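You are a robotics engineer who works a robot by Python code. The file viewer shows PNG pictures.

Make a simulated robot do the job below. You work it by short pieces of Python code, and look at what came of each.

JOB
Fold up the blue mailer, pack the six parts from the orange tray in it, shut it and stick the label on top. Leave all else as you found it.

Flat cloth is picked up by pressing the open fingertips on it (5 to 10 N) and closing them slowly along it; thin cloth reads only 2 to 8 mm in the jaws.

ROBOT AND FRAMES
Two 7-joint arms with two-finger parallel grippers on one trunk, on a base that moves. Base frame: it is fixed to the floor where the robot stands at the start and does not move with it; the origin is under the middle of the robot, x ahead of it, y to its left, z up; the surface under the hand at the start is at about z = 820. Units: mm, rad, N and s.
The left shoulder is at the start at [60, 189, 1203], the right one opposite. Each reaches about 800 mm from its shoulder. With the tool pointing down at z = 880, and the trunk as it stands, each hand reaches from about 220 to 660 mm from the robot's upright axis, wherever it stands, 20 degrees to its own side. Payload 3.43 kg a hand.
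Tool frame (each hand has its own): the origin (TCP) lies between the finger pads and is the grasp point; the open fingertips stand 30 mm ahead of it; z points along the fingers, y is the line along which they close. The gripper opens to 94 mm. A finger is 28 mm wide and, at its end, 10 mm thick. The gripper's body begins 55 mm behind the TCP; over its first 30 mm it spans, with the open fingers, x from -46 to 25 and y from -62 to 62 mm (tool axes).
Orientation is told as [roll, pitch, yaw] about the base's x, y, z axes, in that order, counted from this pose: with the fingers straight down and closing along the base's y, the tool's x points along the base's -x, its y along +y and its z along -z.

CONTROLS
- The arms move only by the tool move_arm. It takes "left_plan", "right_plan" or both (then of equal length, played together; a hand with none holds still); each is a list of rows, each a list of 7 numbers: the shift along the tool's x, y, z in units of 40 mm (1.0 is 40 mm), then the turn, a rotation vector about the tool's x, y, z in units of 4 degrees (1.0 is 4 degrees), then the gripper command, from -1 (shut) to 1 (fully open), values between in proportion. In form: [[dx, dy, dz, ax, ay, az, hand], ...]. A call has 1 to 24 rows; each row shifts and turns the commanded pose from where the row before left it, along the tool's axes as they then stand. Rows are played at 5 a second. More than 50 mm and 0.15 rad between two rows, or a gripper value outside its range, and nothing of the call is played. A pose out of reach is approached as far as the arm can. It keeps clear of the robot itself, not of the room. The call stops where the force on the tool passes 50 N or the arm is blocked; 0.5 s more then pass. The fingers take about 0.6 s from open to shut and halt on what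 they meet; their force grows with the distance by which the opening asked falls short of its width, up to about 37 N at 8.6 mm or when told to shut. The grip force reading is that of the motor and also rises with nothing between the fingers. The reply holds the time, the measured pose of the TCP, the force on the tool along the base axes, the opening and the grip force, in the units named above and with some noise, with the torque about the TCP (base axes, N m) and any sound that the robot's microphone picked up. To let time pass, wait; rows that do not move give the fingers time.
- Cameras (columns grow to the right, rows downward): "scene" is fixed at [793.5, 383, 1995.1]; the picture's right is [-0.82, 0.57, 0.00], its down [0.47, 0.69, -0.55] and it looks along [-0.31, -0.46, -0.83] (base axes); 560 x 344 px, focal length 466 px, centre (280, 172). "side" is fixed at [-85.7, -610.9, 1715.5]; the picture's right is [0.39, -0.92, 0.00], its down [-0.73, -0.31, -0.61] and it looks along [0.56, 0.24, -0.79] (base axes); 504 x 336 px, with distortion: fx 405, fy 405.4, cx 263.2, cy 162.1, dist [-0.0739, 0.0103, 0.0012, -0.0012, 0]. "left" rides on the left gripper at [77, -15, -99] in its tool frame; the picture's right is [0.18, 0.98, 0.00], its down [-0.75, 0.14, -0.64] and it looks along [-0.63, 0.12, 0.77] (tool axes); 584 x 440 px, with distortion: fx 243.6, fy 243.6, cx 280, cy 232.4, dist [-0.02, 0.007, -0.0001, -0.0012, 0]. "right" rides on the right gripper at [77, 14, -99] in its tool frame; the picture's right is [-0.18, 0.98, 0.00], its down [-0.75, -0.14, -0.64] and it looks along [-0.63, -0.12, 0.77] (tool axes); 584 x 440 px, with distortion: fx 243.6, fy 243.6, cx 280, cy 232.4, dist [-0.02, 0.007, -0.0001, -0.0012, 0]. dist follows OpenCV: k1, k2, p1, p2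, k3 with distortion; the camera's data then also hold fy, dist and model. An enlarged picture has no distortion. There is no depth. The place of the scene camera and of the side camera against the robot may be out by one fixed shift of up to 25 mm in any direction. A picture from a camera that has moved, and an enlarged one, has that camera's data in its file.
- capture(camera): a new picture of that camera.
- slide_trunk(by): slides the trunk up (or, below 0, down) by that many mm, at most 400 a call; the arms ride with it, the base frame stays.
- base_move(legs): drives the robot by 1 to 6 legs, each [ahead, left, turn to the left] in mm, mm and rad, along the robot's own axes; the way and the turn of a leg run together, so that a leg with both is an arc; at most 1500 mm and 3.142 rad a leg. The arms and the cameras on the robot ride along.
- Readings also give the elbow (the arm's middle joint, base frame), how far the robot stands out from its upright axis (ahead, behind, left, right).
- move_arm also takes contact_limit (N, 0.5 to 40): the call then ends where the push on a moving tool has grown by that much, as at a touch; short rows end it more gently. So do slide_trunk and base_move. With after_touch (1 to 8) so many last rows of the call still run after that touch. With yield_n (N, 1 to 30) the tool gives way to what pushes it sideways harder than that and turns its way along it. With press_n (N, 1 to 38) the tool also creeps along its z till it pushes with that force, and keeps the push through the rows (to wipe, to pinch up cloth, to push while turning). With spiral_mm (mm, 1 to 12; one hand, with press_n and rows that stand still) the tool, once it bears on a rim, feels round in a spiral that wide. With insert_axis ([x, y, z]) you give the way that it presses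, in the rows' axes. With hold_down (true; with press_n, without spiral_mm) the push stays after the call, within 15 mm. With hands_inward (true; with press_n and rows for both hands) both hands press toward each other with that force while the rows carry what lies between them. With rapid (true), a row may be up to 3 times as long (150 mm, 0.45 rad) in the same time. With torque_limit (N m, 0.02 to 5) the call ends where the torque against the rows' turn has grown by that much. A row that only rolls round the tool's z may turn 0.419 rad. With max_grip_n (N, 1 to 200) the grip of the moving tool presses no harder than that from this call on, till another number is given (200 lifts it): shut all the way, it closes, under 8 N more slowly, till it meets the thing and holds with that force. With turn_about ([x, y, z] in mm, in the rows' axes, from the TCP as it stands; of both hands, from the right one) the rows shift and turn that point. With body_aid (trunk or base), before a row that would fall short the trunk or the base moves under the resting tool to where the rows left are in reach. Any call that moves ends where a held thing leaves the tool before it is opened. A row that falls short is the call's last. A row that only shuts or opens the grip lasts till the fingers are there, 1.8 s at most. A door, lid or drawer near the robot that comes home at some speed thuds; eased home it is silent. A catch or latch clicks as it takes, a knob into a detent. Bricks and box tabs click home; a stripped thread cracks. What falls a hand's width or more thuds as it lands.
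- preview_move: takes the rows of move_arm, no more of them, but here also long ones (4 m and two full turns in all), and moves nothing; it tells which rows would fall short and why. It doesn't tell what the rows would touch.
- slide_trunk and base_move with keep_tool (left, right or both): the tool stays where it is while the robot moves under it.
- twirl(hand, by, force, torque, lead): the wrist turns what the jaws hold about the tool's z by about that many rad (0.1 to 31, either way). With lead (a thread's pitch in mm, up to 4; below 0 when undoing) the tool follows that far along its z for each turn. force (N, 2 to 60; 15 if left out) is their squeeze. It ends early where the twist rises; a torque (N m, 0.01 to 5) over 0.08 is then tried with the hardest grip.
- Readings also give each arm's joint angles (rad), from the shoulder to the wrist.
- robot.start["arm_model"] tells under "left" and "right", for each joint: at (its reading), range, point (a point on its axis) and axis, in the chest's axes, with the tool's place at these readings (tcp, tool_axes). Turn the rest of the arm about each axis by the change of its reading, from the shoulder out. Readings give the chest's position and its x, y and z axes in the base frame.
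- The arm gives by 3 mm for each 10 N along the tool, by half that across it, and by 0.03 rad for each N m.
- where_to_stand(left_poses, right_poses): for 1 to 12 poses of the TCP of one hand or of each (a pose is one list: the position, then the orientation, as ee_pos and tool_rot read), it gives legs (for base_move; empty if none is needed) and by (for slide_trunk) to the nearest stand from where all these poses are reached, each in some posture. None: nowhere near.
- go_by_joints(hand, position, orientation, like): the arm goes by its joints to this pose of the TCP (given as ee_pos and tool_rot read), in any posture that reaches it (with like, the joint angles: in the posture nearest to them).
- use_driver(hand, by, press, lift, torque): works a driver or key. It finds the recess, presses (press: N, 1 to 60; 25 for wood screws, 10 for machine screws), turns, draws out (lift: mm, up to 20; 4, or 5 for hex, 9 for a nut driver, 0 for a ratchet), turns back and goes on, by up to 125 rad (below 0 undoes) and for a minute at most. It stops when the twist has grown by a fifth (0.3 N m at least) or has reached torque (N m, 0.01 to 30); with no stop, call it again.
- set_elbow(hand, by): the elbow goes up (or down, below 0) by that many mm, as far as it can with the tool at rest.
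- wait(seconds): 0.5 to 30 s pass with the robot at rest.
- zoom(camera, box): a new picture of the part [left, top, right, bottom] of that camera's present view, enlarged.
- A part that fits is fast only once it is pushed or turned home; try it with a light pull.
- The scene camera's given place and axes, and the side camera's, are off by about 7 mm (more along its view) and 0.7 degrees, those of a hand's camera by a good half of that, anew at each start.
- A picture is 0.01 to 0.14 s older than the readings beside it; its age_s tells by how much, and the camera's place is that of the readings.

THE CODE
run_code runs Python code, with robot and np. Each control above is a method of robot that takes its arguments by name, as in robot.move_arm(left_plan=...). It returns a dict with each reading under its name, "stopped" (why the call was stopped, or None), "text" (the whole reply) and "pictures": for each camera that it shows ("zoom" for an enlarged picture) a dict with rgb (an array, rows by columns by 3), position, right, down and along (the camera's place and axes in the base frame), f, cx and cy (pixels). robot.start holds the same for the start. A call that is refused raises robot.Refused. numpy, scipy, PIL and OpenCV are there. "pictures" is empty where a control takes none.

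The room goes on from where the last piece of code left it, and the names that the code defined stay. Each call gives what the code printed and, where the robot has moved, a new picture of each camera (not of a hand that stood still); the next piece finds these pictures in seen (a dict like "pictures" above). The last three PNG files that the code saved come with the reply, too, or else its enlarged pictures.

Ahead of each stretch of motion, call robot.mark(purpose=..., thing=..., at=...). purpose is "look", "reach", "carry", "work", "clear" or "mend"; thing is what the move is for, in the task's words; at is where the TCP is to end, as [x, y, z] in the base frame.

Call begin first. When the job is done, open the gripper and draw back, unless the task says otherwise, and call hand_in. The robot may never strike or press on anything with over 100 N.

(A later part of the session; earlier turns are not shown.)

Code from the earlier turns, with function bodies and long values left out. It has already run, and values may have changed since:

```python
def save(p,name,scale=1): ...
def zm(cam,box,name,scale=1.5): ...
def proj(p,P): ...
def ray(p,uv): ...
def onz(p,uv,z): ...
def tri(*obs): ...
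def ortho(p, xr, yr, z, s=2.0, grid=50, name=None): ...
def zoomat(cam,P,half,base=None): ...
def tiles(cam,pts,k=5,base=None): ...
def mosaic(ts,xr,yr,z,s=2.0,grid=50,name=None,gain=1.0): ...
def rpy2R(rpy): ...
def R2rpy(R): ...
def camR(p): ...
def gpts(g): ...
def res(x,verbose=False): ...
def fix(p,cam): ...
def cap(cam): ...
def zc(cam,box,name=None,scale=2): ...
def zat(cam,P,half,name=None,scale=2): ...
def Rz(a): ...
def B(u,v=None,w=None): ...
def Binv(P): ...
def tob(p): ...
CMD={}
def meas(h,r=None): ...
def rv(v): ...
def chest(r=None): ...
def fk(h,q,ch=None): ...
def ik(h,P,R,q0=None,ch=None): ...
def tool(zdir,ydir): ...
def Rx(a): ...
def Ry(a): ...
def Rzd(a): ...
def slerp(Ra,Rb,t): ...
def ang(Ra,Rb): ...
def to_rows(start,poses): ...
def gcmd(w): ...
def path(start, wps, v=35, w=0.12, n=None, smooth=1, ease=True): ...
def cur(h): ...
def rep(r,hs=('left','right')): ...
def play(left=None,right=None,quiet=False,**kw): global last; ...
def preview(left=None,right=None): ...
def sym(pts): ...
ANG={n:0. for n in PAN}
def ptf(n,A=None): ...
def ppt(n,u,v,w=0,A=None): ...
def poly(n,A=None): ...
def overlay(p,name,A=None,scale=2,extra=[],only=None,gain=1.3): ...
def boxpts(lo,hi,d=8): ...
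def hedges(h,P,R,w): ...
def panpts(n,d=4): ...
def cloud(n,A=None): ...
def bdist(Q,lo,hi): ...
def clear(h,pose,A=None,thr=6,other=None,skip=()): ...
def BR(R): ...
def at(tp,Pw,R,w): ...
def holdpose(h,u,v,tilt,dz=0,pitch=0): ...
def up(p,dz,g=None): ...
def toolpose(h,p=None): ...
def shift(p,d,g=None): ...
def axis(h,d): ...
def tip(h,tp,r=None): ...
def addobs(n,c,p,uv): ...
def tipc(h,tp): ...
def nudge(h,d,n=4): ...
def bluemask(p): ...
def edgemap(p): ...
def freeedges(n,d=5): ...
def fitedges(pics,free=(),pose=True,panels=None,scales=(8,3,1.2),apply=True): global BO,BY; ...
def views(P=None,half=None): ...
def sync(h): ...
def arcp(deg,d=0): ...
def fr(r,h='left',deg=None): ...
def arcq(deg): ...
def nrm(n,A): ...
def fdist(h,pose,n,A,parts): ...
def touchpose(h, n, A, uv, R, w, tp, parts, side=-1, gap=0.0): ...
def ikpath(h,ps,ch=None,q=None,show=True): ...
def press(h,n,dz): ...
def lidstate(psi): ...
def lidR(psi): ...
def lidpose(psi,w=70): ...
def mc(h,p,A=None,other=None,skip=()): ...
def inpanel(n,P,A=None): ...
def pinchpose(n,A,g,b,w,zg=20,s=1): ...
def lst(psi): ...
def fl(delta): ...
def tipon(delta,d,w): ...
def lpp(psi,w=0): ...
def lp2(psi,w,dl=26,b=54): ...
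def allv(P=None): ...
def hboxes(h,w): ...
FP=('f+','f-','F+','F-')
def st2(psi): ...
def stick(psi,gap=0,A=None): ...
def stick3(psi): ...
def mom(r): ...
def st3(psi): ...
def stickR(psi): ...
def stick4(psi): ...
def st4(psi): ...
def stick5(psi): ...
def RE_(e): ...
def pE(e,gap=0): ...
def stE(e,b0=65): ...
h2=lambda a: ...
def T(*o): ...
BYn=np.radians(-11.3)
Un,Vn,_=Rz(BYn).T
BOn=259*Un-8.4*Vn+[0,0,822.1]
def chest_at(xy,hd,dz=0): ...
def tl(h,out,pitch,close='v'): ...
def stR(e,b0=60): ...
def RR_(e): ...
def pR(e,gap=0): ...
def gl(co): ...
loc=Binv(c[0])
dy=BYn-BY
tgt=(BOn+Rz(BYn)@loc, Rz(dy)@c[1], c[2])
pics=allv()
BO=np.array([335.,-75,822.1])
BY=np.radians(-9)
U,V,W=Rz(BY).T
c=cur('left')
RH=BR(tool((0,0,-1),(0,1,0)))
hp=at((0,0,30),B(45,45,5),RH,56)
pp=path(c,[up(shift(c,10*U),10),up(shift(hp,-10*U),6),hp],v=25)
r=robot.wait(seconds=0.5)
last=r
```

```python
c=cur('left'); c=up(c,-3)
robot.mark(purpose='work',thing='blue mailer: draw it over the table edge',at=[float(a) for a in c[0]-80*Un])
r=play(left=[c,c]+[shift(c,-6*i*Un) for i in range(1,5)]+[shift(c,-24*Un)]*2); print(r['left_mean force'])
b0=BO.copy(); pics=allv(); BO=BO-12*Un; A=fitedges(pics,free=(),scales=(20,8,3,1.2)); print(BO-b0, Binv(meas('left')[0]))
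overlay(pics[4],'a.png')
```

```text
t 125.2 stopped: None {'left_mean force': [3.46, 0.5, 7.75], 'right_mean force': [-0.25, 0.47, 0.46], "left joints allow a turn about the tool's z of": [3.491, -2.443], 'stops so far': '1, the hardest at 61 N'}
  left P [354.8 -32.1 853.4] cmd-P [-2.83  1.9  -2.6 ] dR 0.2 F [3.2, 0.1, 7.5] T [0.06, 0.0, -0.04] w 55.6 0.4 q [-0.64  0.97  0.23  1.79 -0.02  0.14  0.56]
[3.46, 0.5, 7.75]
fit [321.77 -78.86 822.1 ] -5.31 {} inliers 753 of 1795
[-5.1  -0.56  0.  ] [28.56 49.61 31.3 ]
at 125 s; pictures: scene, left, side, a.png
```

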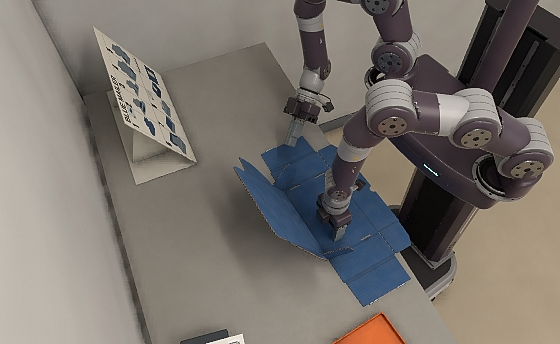

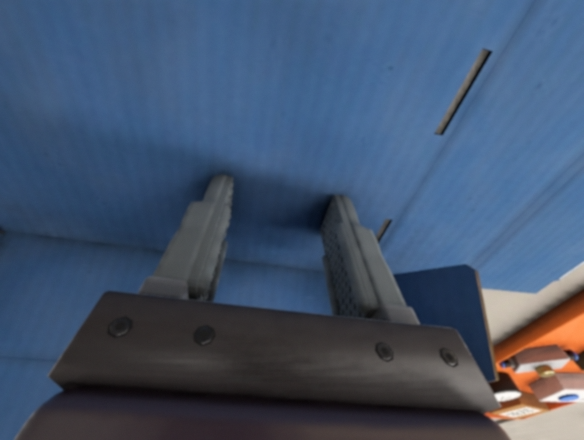

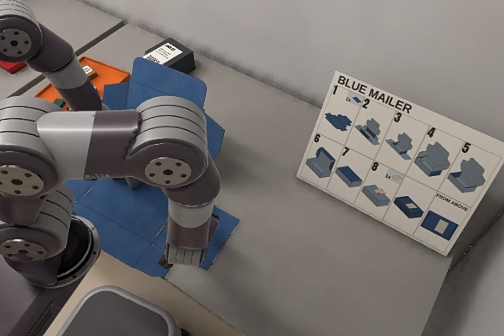

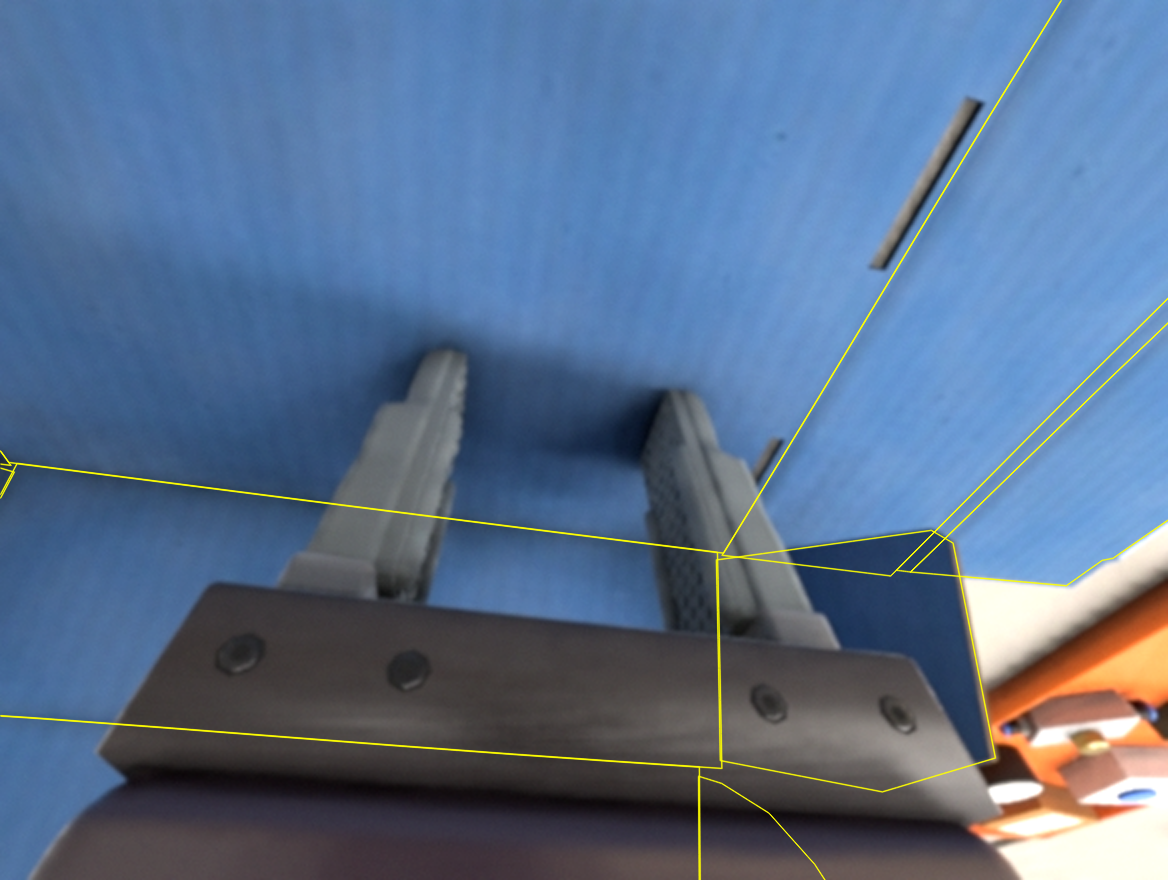

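```python
def leg_to(xy,hd):
    x0,y0,h0=last['robot x, y, heading']; th=hd-h0; d=Rz(h0+th/2)[:2,:2].T@(np.array(xy[:2])-[x0,y0]); k=np.sinc(th/2/np.pi)
    return [float(d[0]/k),float(d[1]/k),float(th)]
tb=(259-465)*Un-14*Vn; lg=leg_to(tb,BYn); print(tb,lg)
robot.mark(purpose='reach',thing='blue mailer: front wall',at=[float(a) for a in B(-150,-90,0)])
r=robot.base_move(legs=[lg],keep_tool='left'); last=r; print(r['text'])
sync('left'); sync('right')
pics=allv(); A=fitedges(pics,free=(),scales=(8,3,1.2),apply=False); print(Binv(meas('left')[0]),Binv(meas('right')[0]))
overlay(pics[4],'a.png'); overlay(pics[5],'b.png')
```

```text
[-204.75   26.64    0.  ] [-206.20175176440168, 7.728448327736114, -0.20122220547535927]
time_s: 129.8
left_ee_pos: [351.5, -30.3, 853.1]
left_tool_rot: [0.001, -0.003, -0.097]
left_force: [1.3, -0.1, 7.0]
left_ft_torque: [-0.03, 0.02, 0.03]
left_gripper_width: 55.6
left_grasp_force: 0.1
left_joint angles: [-0.265, 1.344, -0.009, 1.124, 0.0, 0.681, 0.368]
left_elbow: [172.8, 59.5, 1249.5]
right_ee_pos: [31.1, -316.9, 935.9]
right_tool_rot: [0.515, -0.736, -0.399]
right_force: [-0.7, -0.3, 0.4]
right_ft_torque: [0.01, 0.01, 0.0]
right_gripper_width: 0.0
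right_grasp_force: 28.3
right_joint angles: [1.045, 0.382, 1.061, 1.887, 1.749, 0.888, -2.889]
right_elbow: [-112.1, -378.2, 1343.9]
trunk travel left (down, up): [-780.0, 210.0]
robot x, y, heading: [-207.2, 30.6, -0.198]
stands out: [608.0, 261.0, 268.0, 455.0]
chest position: [-205.5, 27.6, 1206.7]
chest axes: [[0.9799, -0.1997, -0.0008], [0.1997, 0.9799, 0.0011], [0.0006, -0.0013, 1.0]]
stops so far: 1, the hardest at 61 N
fit [320.41 -77.93 822.1 ] -5.23 {} inliers 1004 of 1897
[25.11 51.1  31.  ] [-267.41 -263.91  113.8 ]
at 130 s; pictures: scene, right, left, side, a.png, b.png
```

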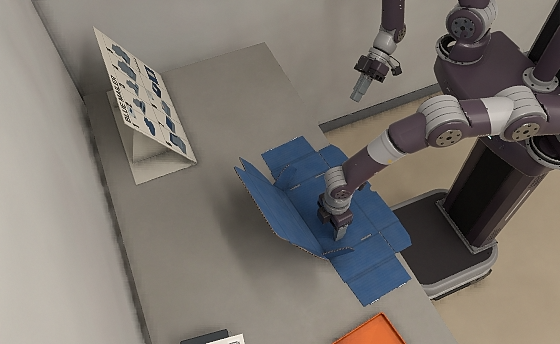

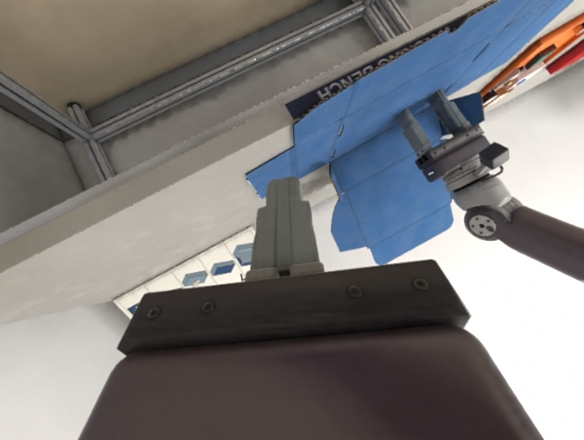

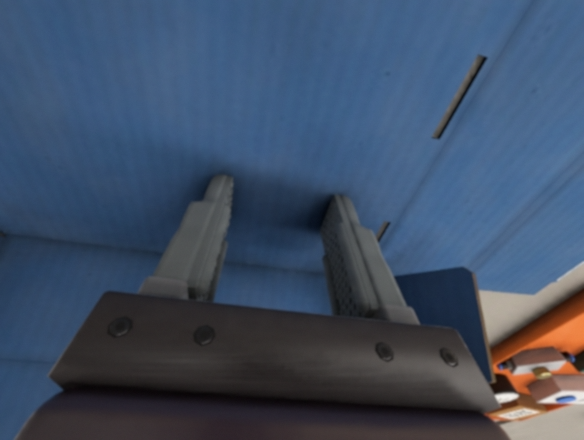

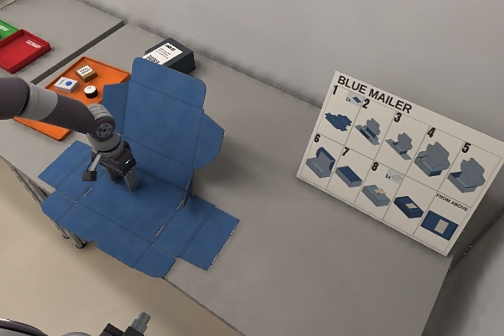

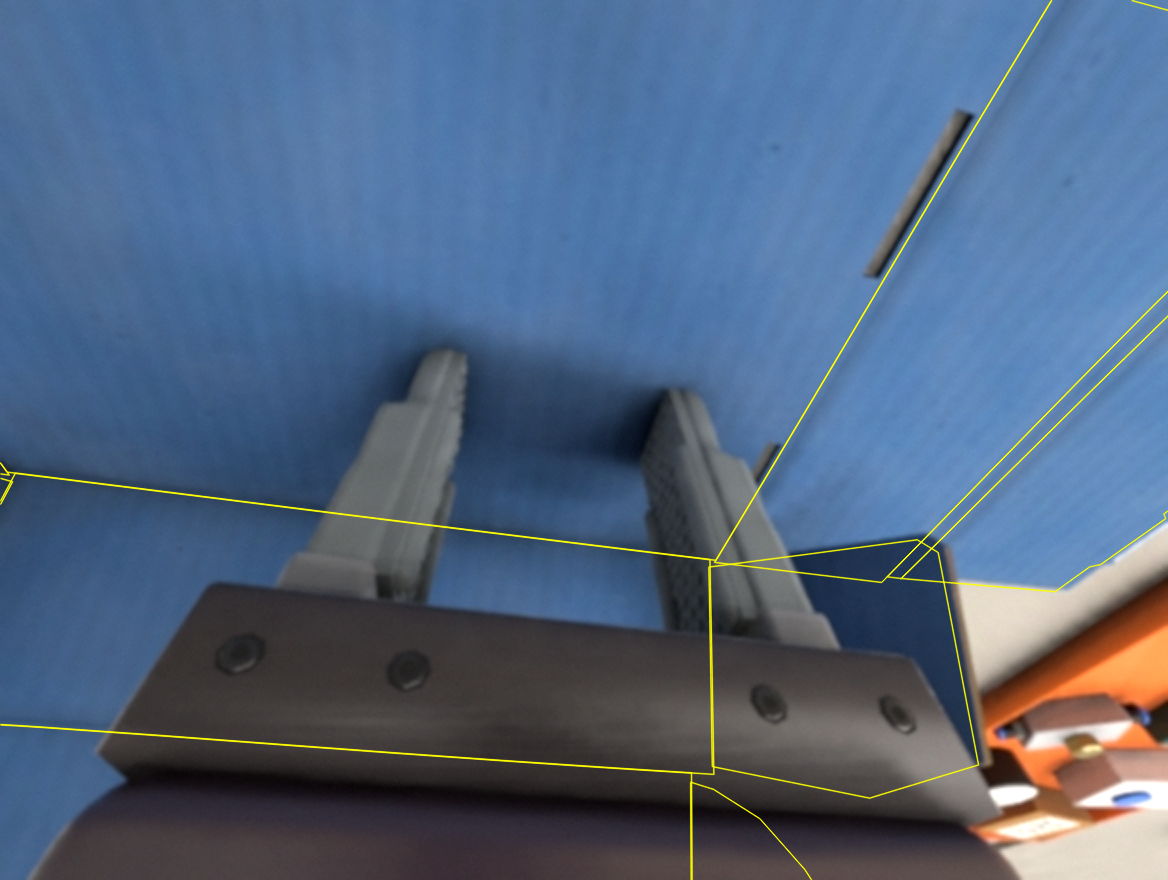

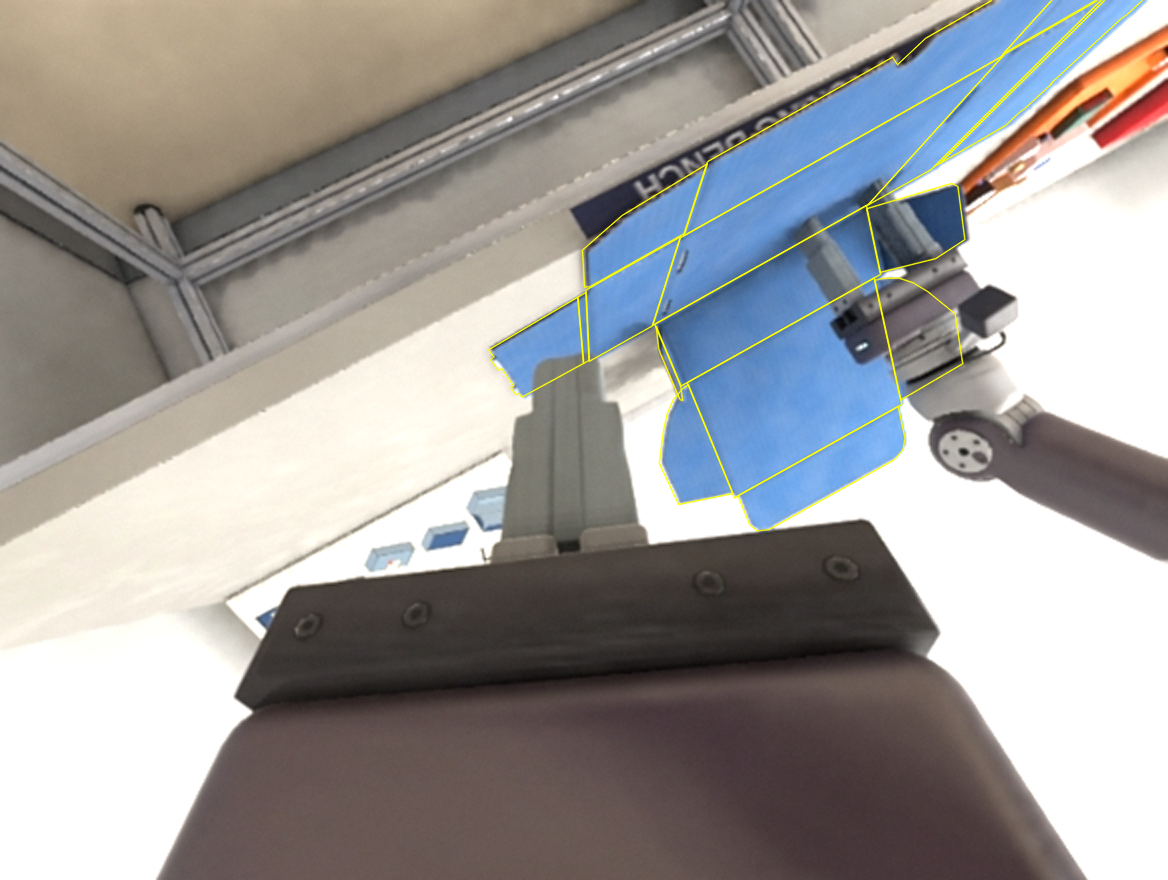

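```python
A=fitedges(pics,free=('back','lid'),scales=(3,1.2)); U,V,W=Rz(BY).T
def tabled(p,h='right'):
    # least distance of the hand's boxes to the table slab
    Q=np.concatenate([boxpts(lo,hi,5) for lo,hi in hboxes(h,(p[2]+1)*47).values()])@p[1].T+p[0]
    a=214-Q@Un; b=Q[:,2]-820.5; return float(np.where((a>0)&(b>0),np.hypot(a,b),np.maximum(a,b)).min())
def mc2(h,p,A=None,other=None,skip=(),n=2):
    d={k:v for k,v in clear(h,p,A,30,other,skip).items() if 'table' not in k}; d['table']=round(tabled(p,h),1)
    return ' '.join('%s %.0f'%(k,d[k]) for k in sorted(d,key=d.get)[:n])
def stF(t): A=dict(ANG); A['front']=t; return A
def RF_(t): return slerp(BR(tool((0.60,0.46,-0.65),(0,1,0))),BR(tool((0.50,0.42,-0.76),(0,1,0))),np.clip((t-60)/60,0,1))
def pF(t,gap=0): return touchpose('right','front',stF(t),(-81.5-57,-42),RF_(t),1,(-7,0,30),FP,gap=gap)
ts=[0,12,24,36,48,60,75,90,105,120,130]
arcF=[pF(t) for t in ts]
for t,p in zip(ts,arcF): print(t,Binv(p[0]+p[1]@[0,0,30]).round(0),mc2('right',p,stF(t),cur('left'),n=5),clear('right',p,stF(t),0,cur('left'))['hands'],mc2('left',cur('left'),stF(t),skip=('floor',)))
ikpath('right',arcF[::2])
```

```text
fit [320.05 -78.09 822.1 ] -5.24 {'back': np.float64(60.6), 'lid': np.float64(-0.0)} inliers 1077 of 1893
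0 [-144.  -42.  -34.] F+/front 1 F-/front 1 f+/front 4 f-/front 8 table 9 134.0 table 3
12 [-147.  -42.  -14.] f+/front 1 F+/front 1 F-/front 1 f-/front 3 table 12 129.0 table 3
24 [-145.  -42.    4.] f+/front 1 f-/front 1 F-/front 1 F+/front 2 table 15 124.0 table 3
36 [-139.  -42.   19.] f+/front 1 f-/front 1 F-/front 1 F+/front 5 table 23 116.0 table 3
48 [-131.  -42.   32.] f-/front 1 f+/front 1 F-/front 1 F+/front 7 table 26 102.0 table 3
60 [-122.  -42.   40.] f-/front 1 f+/front 2 F-/front 5 F+/front 10 table 29 92.0 table 3
75 [-110.  -42.   47.] f-/front 1 f+/front 3 F-/front 9 F+/front 14 table 36 82.0 table 3
90 [-95. -42.  52.] f-/front 1 f+/front 2 F-/front 12 F+/front 17 table 41 72.0 table 3
105 [-80. -42.  52.] f-/front 1 f+/front 4 F-/front 16 F+/front 21 table 42 66.0 table 3
120 [-65. -42.  48.] f-/front 1 f+/front 4 F-/front 18 F+/front 24 table 38 56.0 table 3
130 [-55. -42.  43.] f-/front 1 f+/front 4 F-/front 20 F+/front 26 table 33 53.0 table 3
   [-162.  -56.  -14.] [-0.04  0.63  1.57  1.03  2.47  0.93 -2.75] 0.0
   [-163.  -56.   23.] [-0.04  0.43  1.58  1.2   2.46  0.92 -2.74] 0.0
   [-149.  -56.   51.] [-0.05  0.33  1.54  1.29  2.43  0.87 -2.69] 0.0
   [-127.  -56.   68.] [-0.06  0.29  1.46  1.32  2.39  0.77 -2.59] 0.0
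   [-96. -55.  74.] [-0.09  0.36  1.3   1.31  2.28  0.62 -2.41] 0.0
   [-70. -55.  66.] [-0.1   0.48  1.19  1.25  2.2   0.55 -2.29] 0.0
at 130 s; pictures: none, as the robot has not moved
```

```python
c=cur('left'); robot.mark(purpose='work',thing='blue mailer: hold its floor down',at=[float(a) for a in c[0]])
r=play(left=[up(c,-1),up(c,-2),up(c,-2),up(c,-2)],press_n=30,insert_axis=axis('left',[0,0,-1]),hold_down=True)
p0=shift(arcF[0],-9*U-2*W); p1=shift(p0,-50*p0[1][:,2]-10*U)
pp=path(cur('right'),[p1,p0],v=30)
print([mc2('right',p,n=1) for p in pp]); 
robot.mark(purpose='reach',thing='blue mailer: front wall',at=[float(a) for a in p0[0]])
r=play(right=pp+[pp[-1]])
pics=allv(); A=fitedges(pics,free=(),scales=(3,1.2)); overlay(pics[5],'a.png')
```

```text
t 130.8 stopped: None {'left_mean force': [-4.94, 3.98, 29.1], 'left_still pressing with': 30, 'right_mean force': [-0.24, 0.38, 0.33], "left joints allow a turn about the tool's z of": [3.316, -2.618], 'stops so far': '1, the hardest at 61 N'}
  left P [351.8 -30.3 852.9] cmd-P [-1.1   0.6  -1.42] dR 0.2 F [-4.0, 3.2, 30.3] T [0.07, 0.29, 0.02] w 55.8 0.1 q [-0.26  1.36 -0.01  1.1   0.    0.69  0.36]
['table 128', 'table 118', 'table 106', 'table 95', 'table 84', 'table 74', 'table 65', 'f-/front 27', 'f-/front 14', 'f+/front 11', 'f+/front 9']
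t 133.1 stopped: None {'left_still pressing with': 30, 'right hand out of reach, approached as far as the arm can': 'row 7 (row 7: joint 3, 6 at its end (1 is at the shoulder); short by 11.0 mm and 0.017 rad)', "right joints allow a turn about the tool's z of": [5.76, 0.0], 'stops so far': '1, the hardest at 61 N'}
  right P [  84.8 -180.4  862.2] cmd-P [ 60.17  62.3  -56.48] dR 3.2 F [-0.6, 0.3, 0.2] T [0.01, 0.03, -0.02] w 0.0 27.7 q [ 0.36  0.3   1.66  1.39  2.2   0.96 -2.88]
fit [320.21 -78.25 822.1 ] -5.27 {} inliers 1127 of 1959
at 133 s; pictures: scene, right, side, a.png
```

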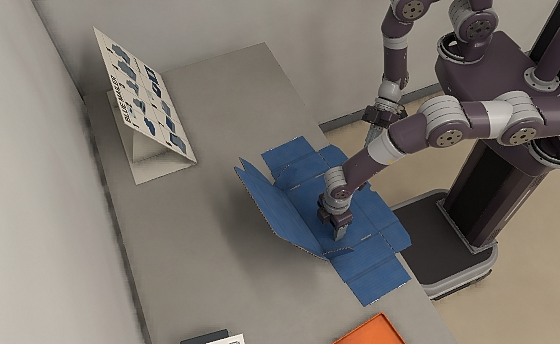

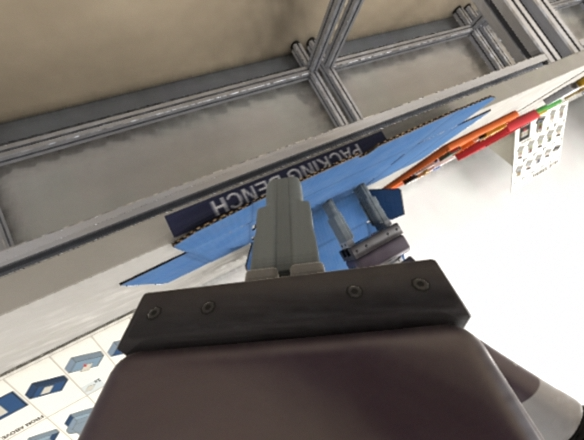

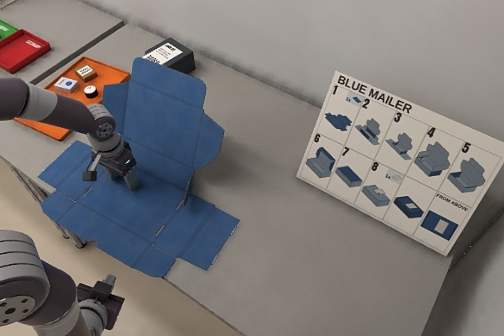

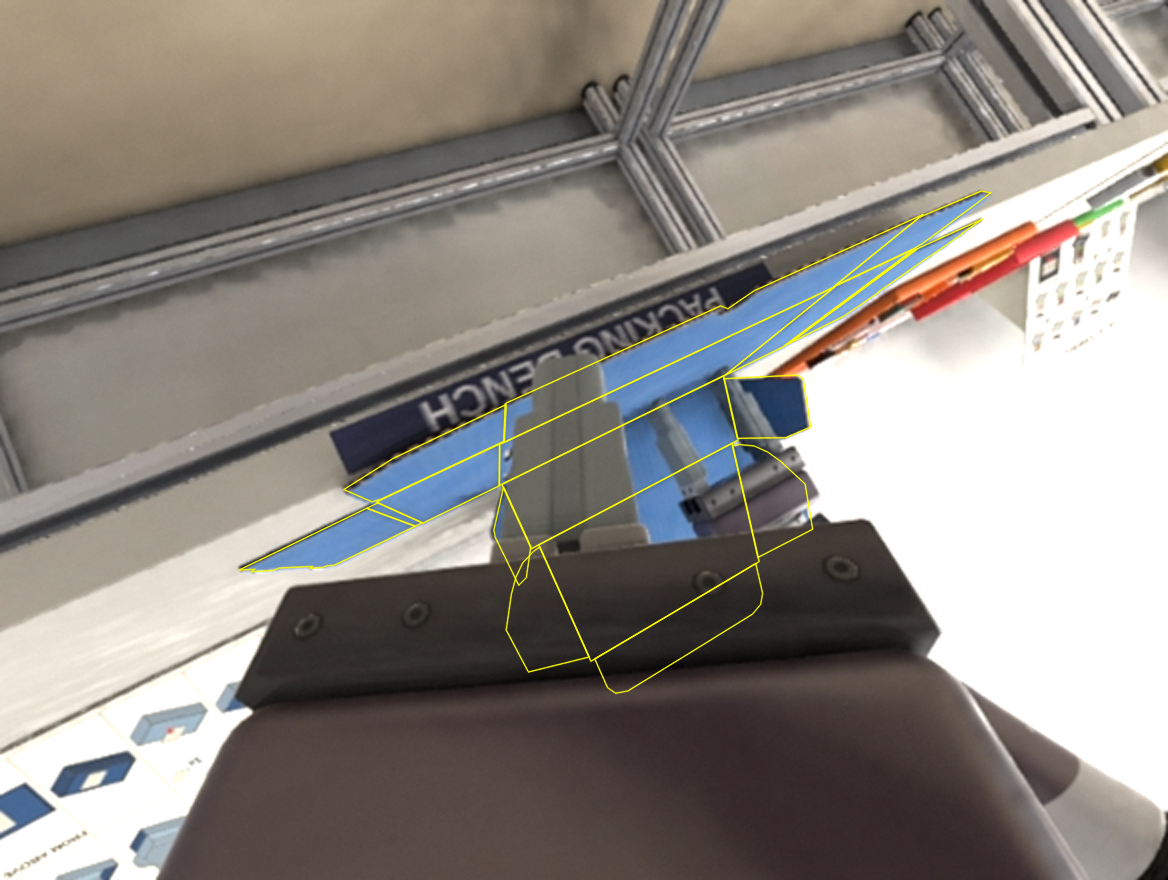

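```python
print(r['text'])
_play=play
def play(left=None,right=None,quiet=False,**kw):
    r=_play(left,right,quiet,**kw)
    for h in ('left','right'):
        if any(k.startswith(h+' hand out of reach') for k in r): print('!! SHORT',h,r['text'][-400:]); sync(h)
    return r
sync('right')
def RF_(t): return slerp(BR(tool((0.565,0.44,-0.70),(0,1,0))),BR(tool((0.50,0.42,-0.76),(0,1,0))),np.clip((t-60)/60,0,1))
arcF=[pF(t) for t in ts]
p0=shift(arcF[0],-7*U-1*W); p1=shift(p0,-40*p0[1][:,2]-4*U)
pp=path(cur('right'),[p1,p0],v=25)
print([mc2('right',p,n=1) for p in pp]); print([Binv(p[0]+p[1]@[0,0,30]).round(0) for p in arcF[:3]])
ikpath('right',pp); preview(right=pp+arcF)
```

```text
time_s: 133.1
left_ee_pos: [351.9, -30.4, 852.9]
left_tool_rot: [0.0, -0.005, -0.099]
left_force: [-5.8, 3.3, 30.3]
left_still pressing with: 30
left_ft_torque: [0.1, 0.23, -0.02]
left_gripper_width: 55.8
left_grasp_force: 0.0
left_joint angles: [-0.264, 1.449, -0.195, 1.201, 0.0, 0.686, 0.365]
left_elbow: [179.1, 57.6, 1245.7]
right_ee_pos: [84.8, -180.4, 862.2]
right_tool_rot: [0.482, -0.741, -0.149]
right_force: [-0.6, 0.3, 0.2]
right_ft_torque: [0.01, 0.03, -0.02]
right_gripper_width: 0.0
right_grasp_force: 27.7
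right_joint angles: [0.363, 0.297, 1.656, 1.386, 2.199, 0.96, -2.882]
right_elbow: [-31.7, -266.0, 1270.5]
right hand out of reach, approached as far as the arm can: row 7 (row 7: joint 3, 6 at its end (1 is at the shoulder); short by 11.0 mm and 0.017 rad)
right joints allow a turn about the tool's z of: [5.76, 0.0]
trunk travel left (down, up): [-780.0, 210.0]
robot x, y, heading: [-207.1, 30.5, -0.198]
stands out: [608.0, 261.0, 268.0, 314.0]
chest position: [-208.3, 27.4, 1207.4]
chest axes: [[0.9799, -0.1996, 0.002], [0.1996, 0.9799, 0.0007], [-0.0021, -0.0003, 1.0]]
stops so far: 1, the hardest at 61 N
['table 63', 'f-/front 27', 'f-/front 14', 'f+/front 9', 'f+/front 8', 'F+/front 7']
[array([-144.,  -42.,  -37.]), array([-147.,  -42.,  -16.]), array([-146.,  -42.,    3.])]
   [-218. -113.   34.] [ 0.28  0.32  1.63  1.37  2.25  0.93 -2.85] 4.7
   [-210.  -98.   26.] [ 0.18  0.37  1.63  1.32  2.32  0.93 -2.83] 1.5
   [-199.  -82.   16.] [ 0.08  0.42  1.61  1.26  2.39  0.91 -2.79] 0.0
   [-188.  -70.    4.] [ 0.01  0.49  1.59  1.2   2.44  0.89 -2.76] 0.0
   [-176.  -61.   -8.] [-0.04  0.56  1.57  1.13  2.47  0.88 -2.73] 0.0
   [-168.  -55.  -17.] [-0.07  0.62  1.54  1.07  2.49  0.87 -2.72] 0.0
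every row is in reach
at 133 s; pictures: scene, side
```

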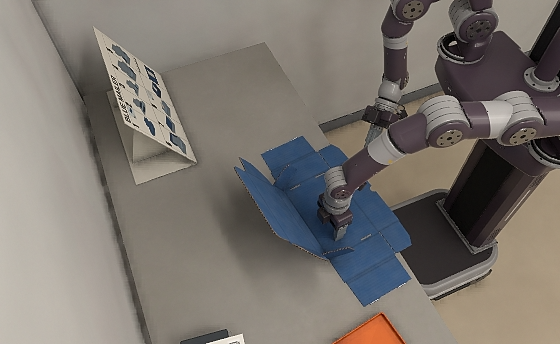

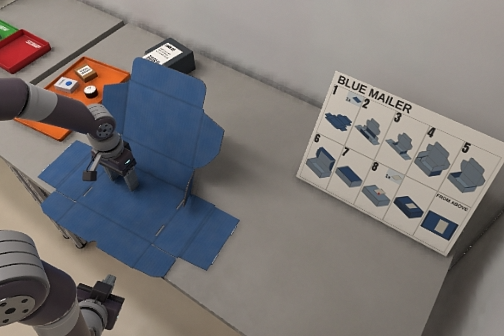

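```python
r=play(right=pp+[pp[-1]]); sync('right'); print(Binv(CMD['right'][0]),Binv(p0[0]),mc2('right',cur('right'),n=4))
p_=cap('right'); overlay(p_,'a.png')
```

```text
t 134.7 stopped: None {'left_still pressing with': 30, "right joints allow a turn about the tool's z of": [5.76, -0.349], 'stops so far': '1, the hardest at 61 N'}
  right P [ 150.1 -119.6  802.5] cmd-P [-2.12  1.82  2.67] dR 0.2 F [-0.7, -1.0, -0.1] T [0.01, 0.01, 0.0] w 0.0 28.1 q [-0.06  0.67  1.47  1.13  2.5   0.89 -2.74]
[-165.38  -56.74  -19.2 ] [-167.87  -55.18  -16.93] F+/front 6 F-/front 6 f+/front 10 table 13
at 135 s; pictures: scene, right, side, a.png
```

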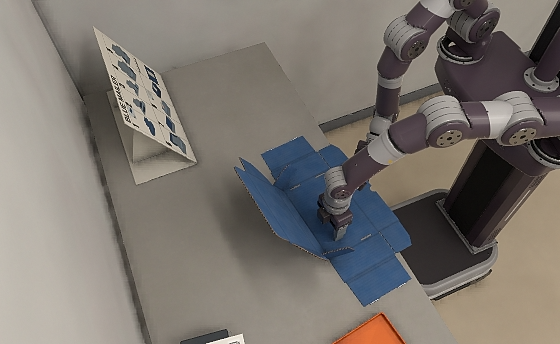

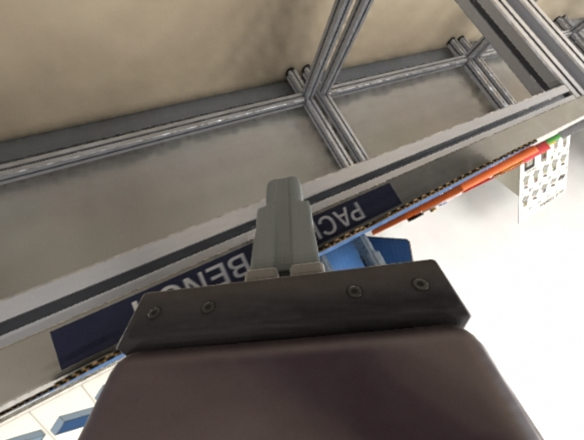

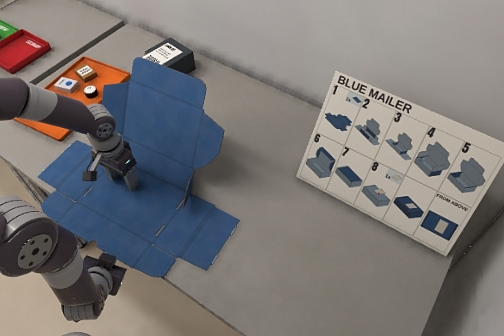

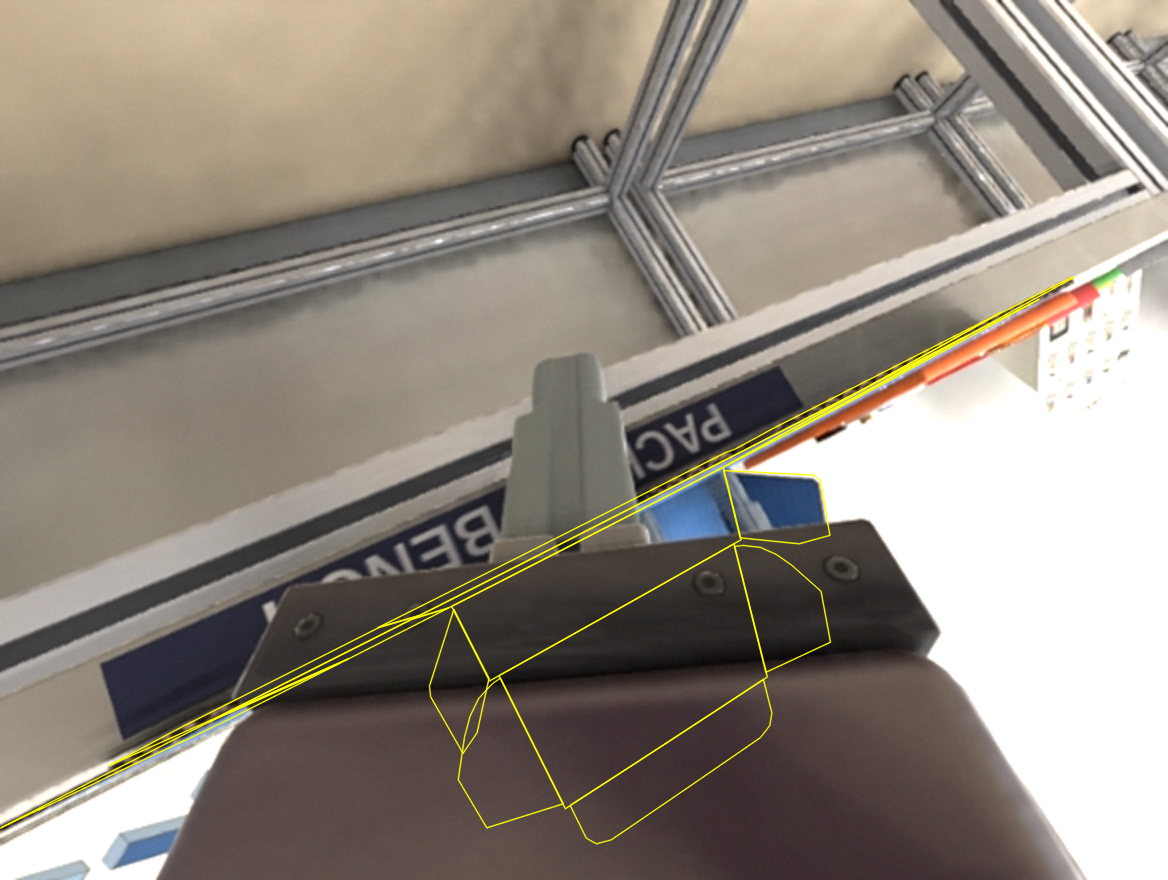

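```python
pp=path(cur('right'),arcF[1:8],v=12,smooth=0); print(len(pp))
robot.mark(purpose='work',thing='blue mailer: fold front wall up',at=[float(a) for a in arcF[-1][0]])
r=play(right=pp+[pp[-1]]*2); print(np.array(r['right_mean force'])@Rz(BY),np.array(r['left_mean force'])@Rz(BY))
ANG['front']=90
pics=allv(); A=fitedges(pics,free=('front',),scales=(8,3,1.2)); overlay(pics[5],'a.png'); overlay(pics[1],'b.png')
```

```text
11
t 137.4 stopped: None {'left_mean force': [-3.78, 1.01, 29.39], 'left_still pressing with': 30, 'right_mean force': [-4.04, 0.98, -3.66], "right joints allow a turn about the tool's z of": [5.76, -0.698], 'stops so far': '1, the hardest at 61 N'}
  right P [ 203.5 -121.3  895.4] cmd-P [ 1.28 -1.42  0.66] dR 1.0 F [-4.0, 1.2, -3.2] T [0.01, 0.17, 0.05] w 0.0 28.0 q [-0.09  0.32  1.35  1.33  2.31  0.64 -2.44]
[-4.11  0.6  -3.66] [-3.86  0.66 29.39]
fit [321.87 -79.33 822.1 ] -4.71 {'front': np.float64(87.1)} inliers 1059 of 1986
at 137 s; pictures: scene, right, side, a.png, b.png
```

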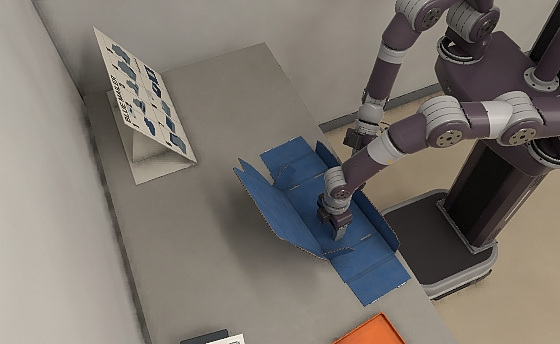

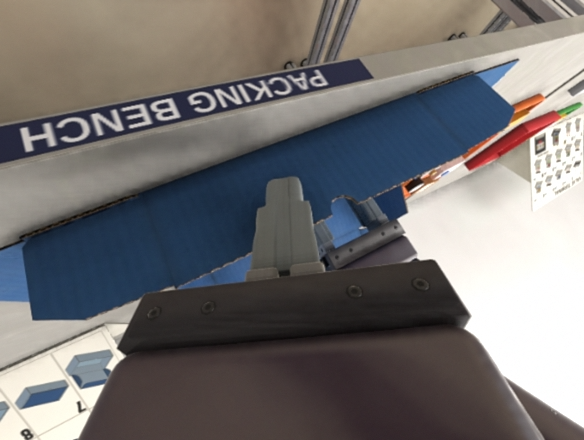

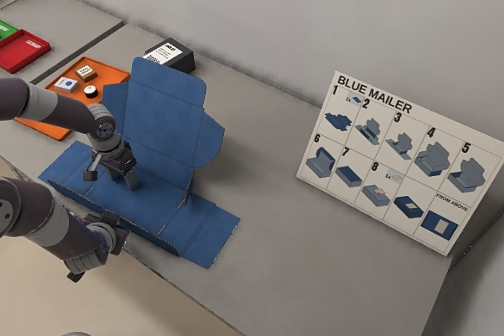

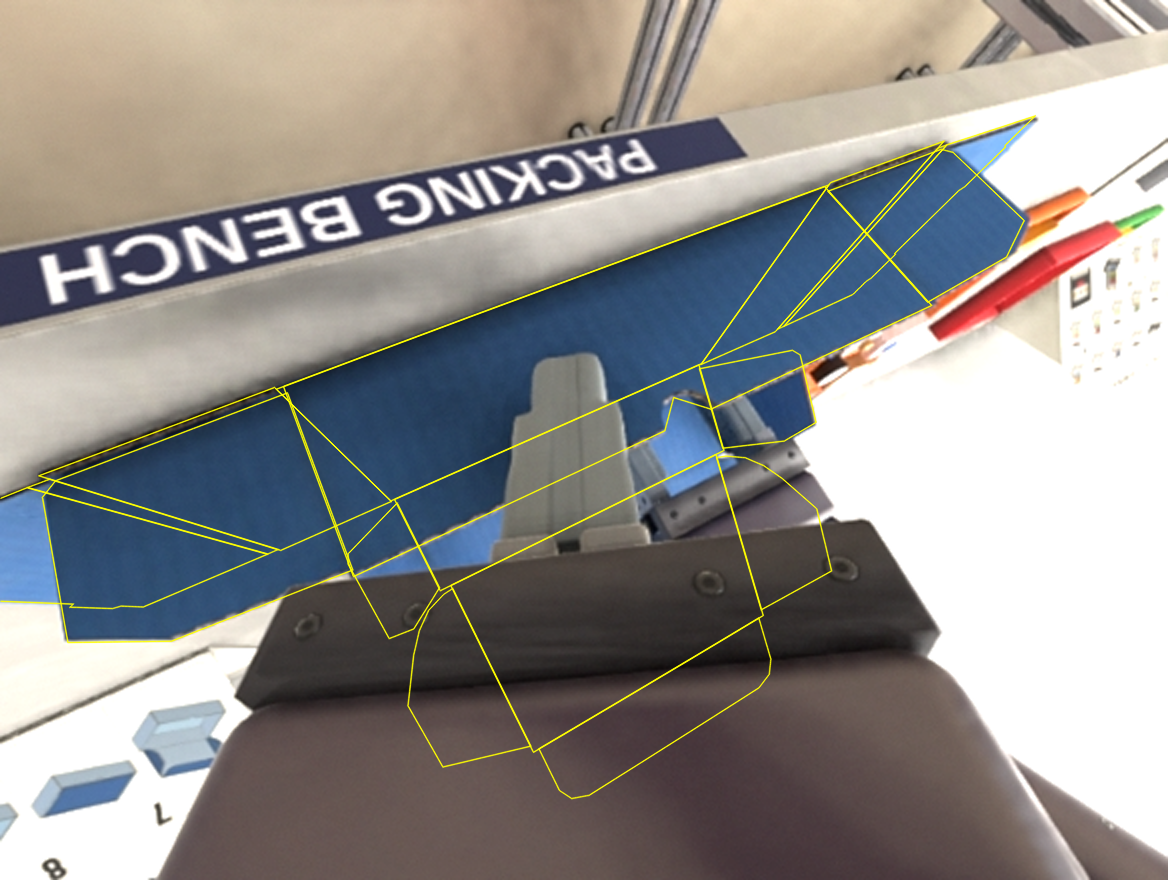

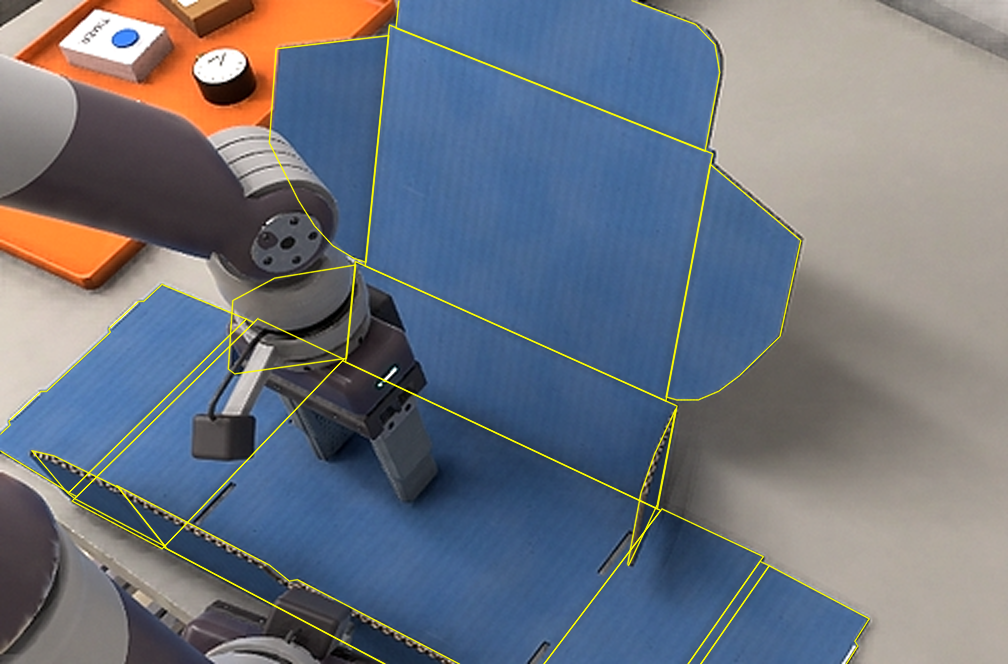

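```python
U,V,W=Rz(BY).T
arcF2=[pF(t) for t in (100,112,124,134)]
pp=path(cur('right'),arcF2,v=10,smooth=0); print(len(pp))
r=play(right=pp+[pp[-1]]*2); print(np.array(r['right_mean force'])@Rz(BY),np.array(r['left_mean force'])@Rz(BY))
ANG['front']=132
pics=allv(); A=fitedges(pics,free=('front',),scales=(5,2.5,1.2)); overlay(pics[5],'a.png'); overlay(pics[1],'b.png')
```

```text
6
t 139.1 stopped: None {'left_mean force': [-3.36, 0.99, 29.77], 'left_still pressing with': 30, 'right_mean force': [-4.26, 0.13, -0.15], "right joints allow a turn about the tool's z of": [5.585, -1.047], 'stops so far': '1, the hardest at 61 N'}
  right P [ 249.1 -125.4  885.2] cmd-P [ 1.66 -2.83 -0.07] dR 0.5 F [-4.5, 0.0, -0.2] T [-0.02, 0.12, 0.0] w 0.0 28.4 q [-0.1   0.5   1.17  1.22  2.15  0.54 -2.25]
[-4.26 -0.22 -0.15] [-3.43  0.71 29.77]
fit [322.21 -79.62 822.1 ] -4.53 {'front': np.float64(131.0)} inliers 1115 of 1987
at 139 s; pictures: scene, right, side, a.png, b.png
```

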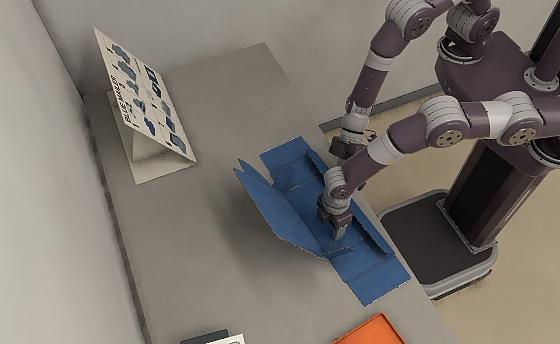

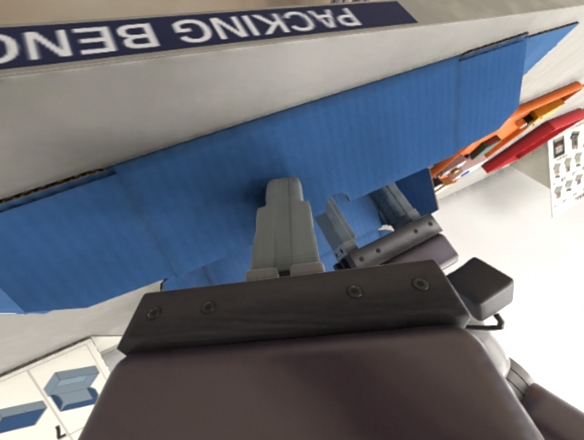

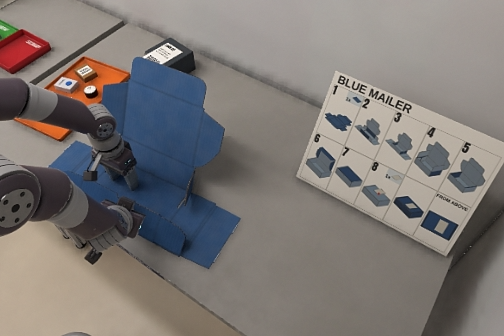

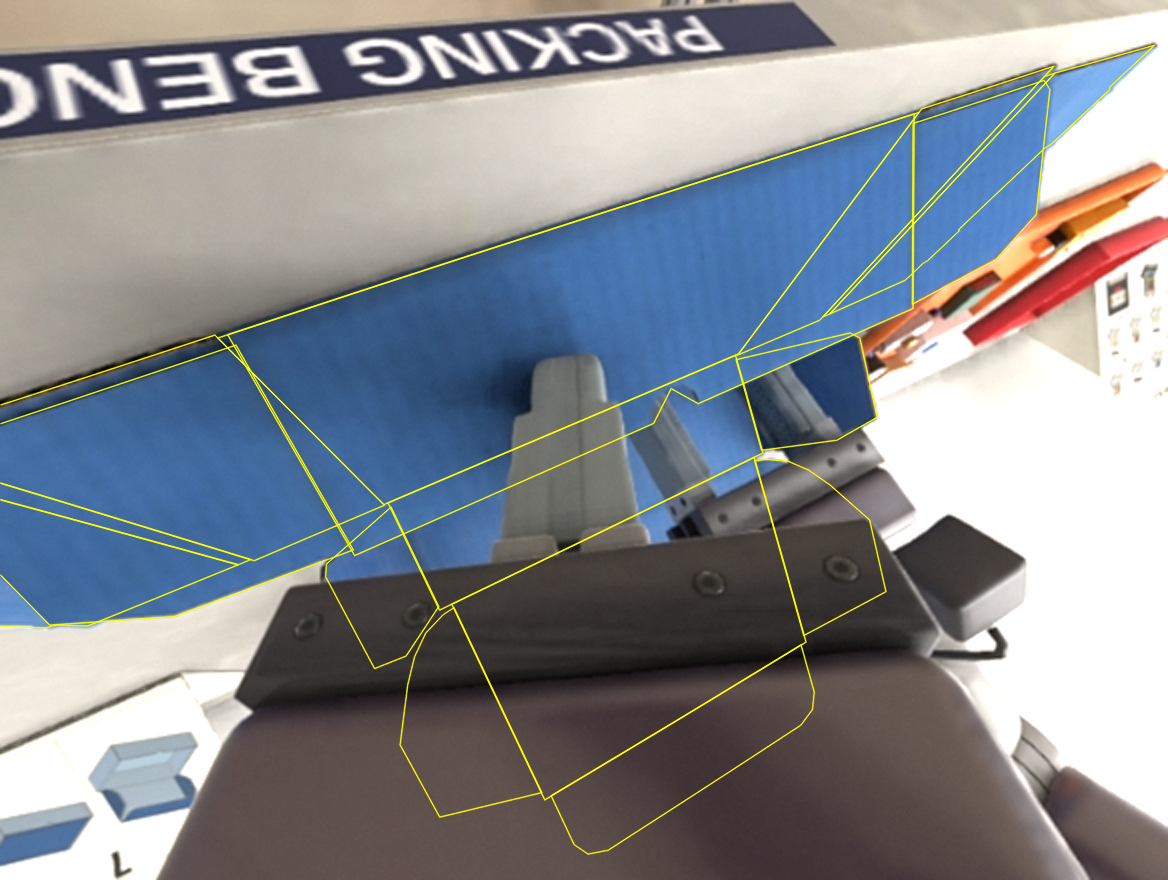

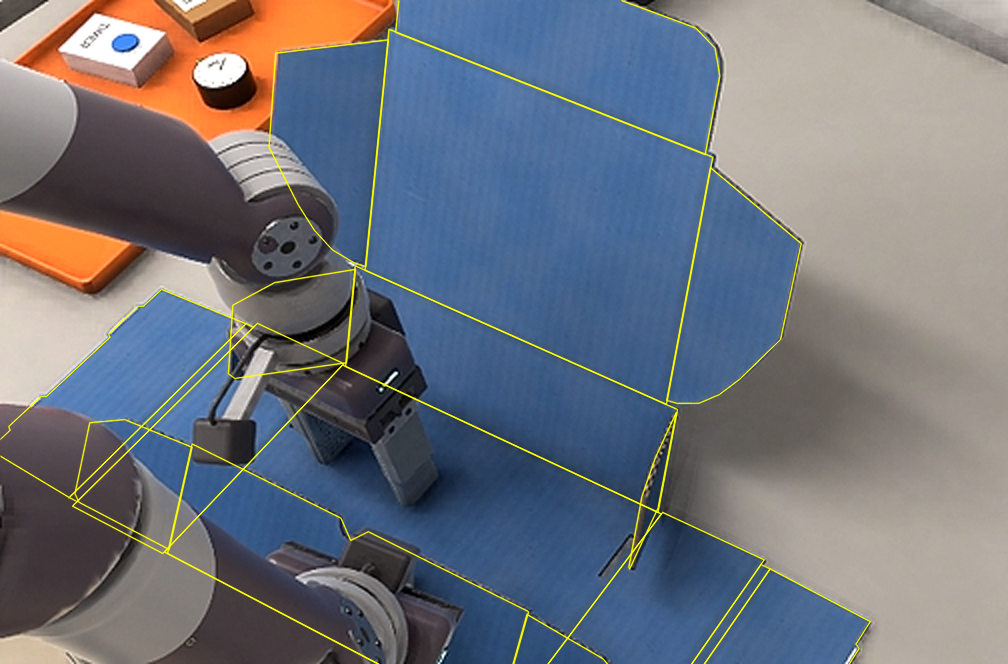

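```python
U,V,W=Rz(BY).T
arcF3=[pF(t) for t in (138,141,141,130,115,100,85,72,60)]
def stFR(e,b0=68):
    A=dict(ANG); A['front']=b0+7*np.cos(np.radians(e))*min(1,e/20); A['earFR']=e; return A
def RFR(e): return BR(tool((0.25-0.2*min(1,e/100),0.69,-0.69),(0,0.71,0.70)))
def pFR(e,gap=0): return touchpose('right','earFR',stFR(e),(-81.5-34-5*max(0,1-e/30),-122-53),RFR(e),1,(0,0,26),FP,gap=gap)
es=[0,15,30,45,60,75,90,105,120,128]
arcFR=[pFR(e) for e in es]
for e,p in zip(es,arcFR): print(e,Binv(p[0]+p[1]@[0,0,30]).round(0),mc2('right',p,stFR(e),cur('left'),n=5),clear('right',p,stFR(e),0,cur('left'))['hands'],mc2('left',cur('left'),stFR(e),skip=('floor',)))
p0=shift(arcFR[0],-9*U+2*W)
tr=path(arcF3[-1],[shift(arcF3[-1],-14*U-30*V),p0],v=28)
print([mc2('right',p,stFR(0,66),n=1) for p in tr])
preview(right=arcF3+tr+arcFR)
```

```text
0 [-113. -172.   26.] F+/earFR 1 f+/earFR 2 F-/earFR 5 f-/earFR 5 table 17 203.0 table 2
15 [ -95. -175.   30.] f+/earFR 1 F+/earFR 4 f-/earFR 5 F-/earFR 10 table 22 197.0 table 2
30 [ -78. -173.   33.] f+/earFR 1 F+/earFR 5 f-/earFR 5 F-/earFR 13 table 25 188.0 table 2
45 [ -66. -168.   37.] f+/earFR 1 f-/earFR 6 F+/earFR 8 F-/earFR 18 f-/outR 28 178.0 table 2
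60 [ -56. -159.   41.] f+/earFR 1 f-/earFR 8 F+/earFR 11 F-/earFR 22 table 34 166.0 table 2
75 [ -48. -146.   45.] f+/earFR 1 f-/earFR 9 F+/earFR 13 F-/earFR 25 table 38 150.0 table 2
90 [ -45. -130.   48.] f+/earFR 1 f-/earFR 8 F+/earFR 15 F-/earFR 26 table 41 134.0 table 2
105 [ -45. -118.   50.] f+/earFR 1 f-/earFR 7 F+/earFR 16 F-/earFR 26 table 43 122.0 table 2
120 [ -48. -105.   50.] f+/earFR 1 f-/earFR 6 F+/earFR 16 F-/earFR 24 table 44 111.0 table 2
128 [-51. -98.  49.] f+/earFR 1 f-/earFR 4 F+/earFR 16 F-/earFR 22 table 43 105.0 table 2
['f-/front 12', 'f-/front 16', 'f-/front 18', 'f+/front 16', 'f+/front 14', 'f+/earFR 12', 'F+/earFR 9', 'F+/earFR 7']
right hand would fall short: row 21, 22, 23 (row 21: joint 6 at its end (1 is at the shoulder); short by 29.0 mm and 0.052 rad; another posture of the arm reaches the last pose; with body_aid the robot looks for a place from which the rows are in reach)
at 139 s; pictures: scene, side
```

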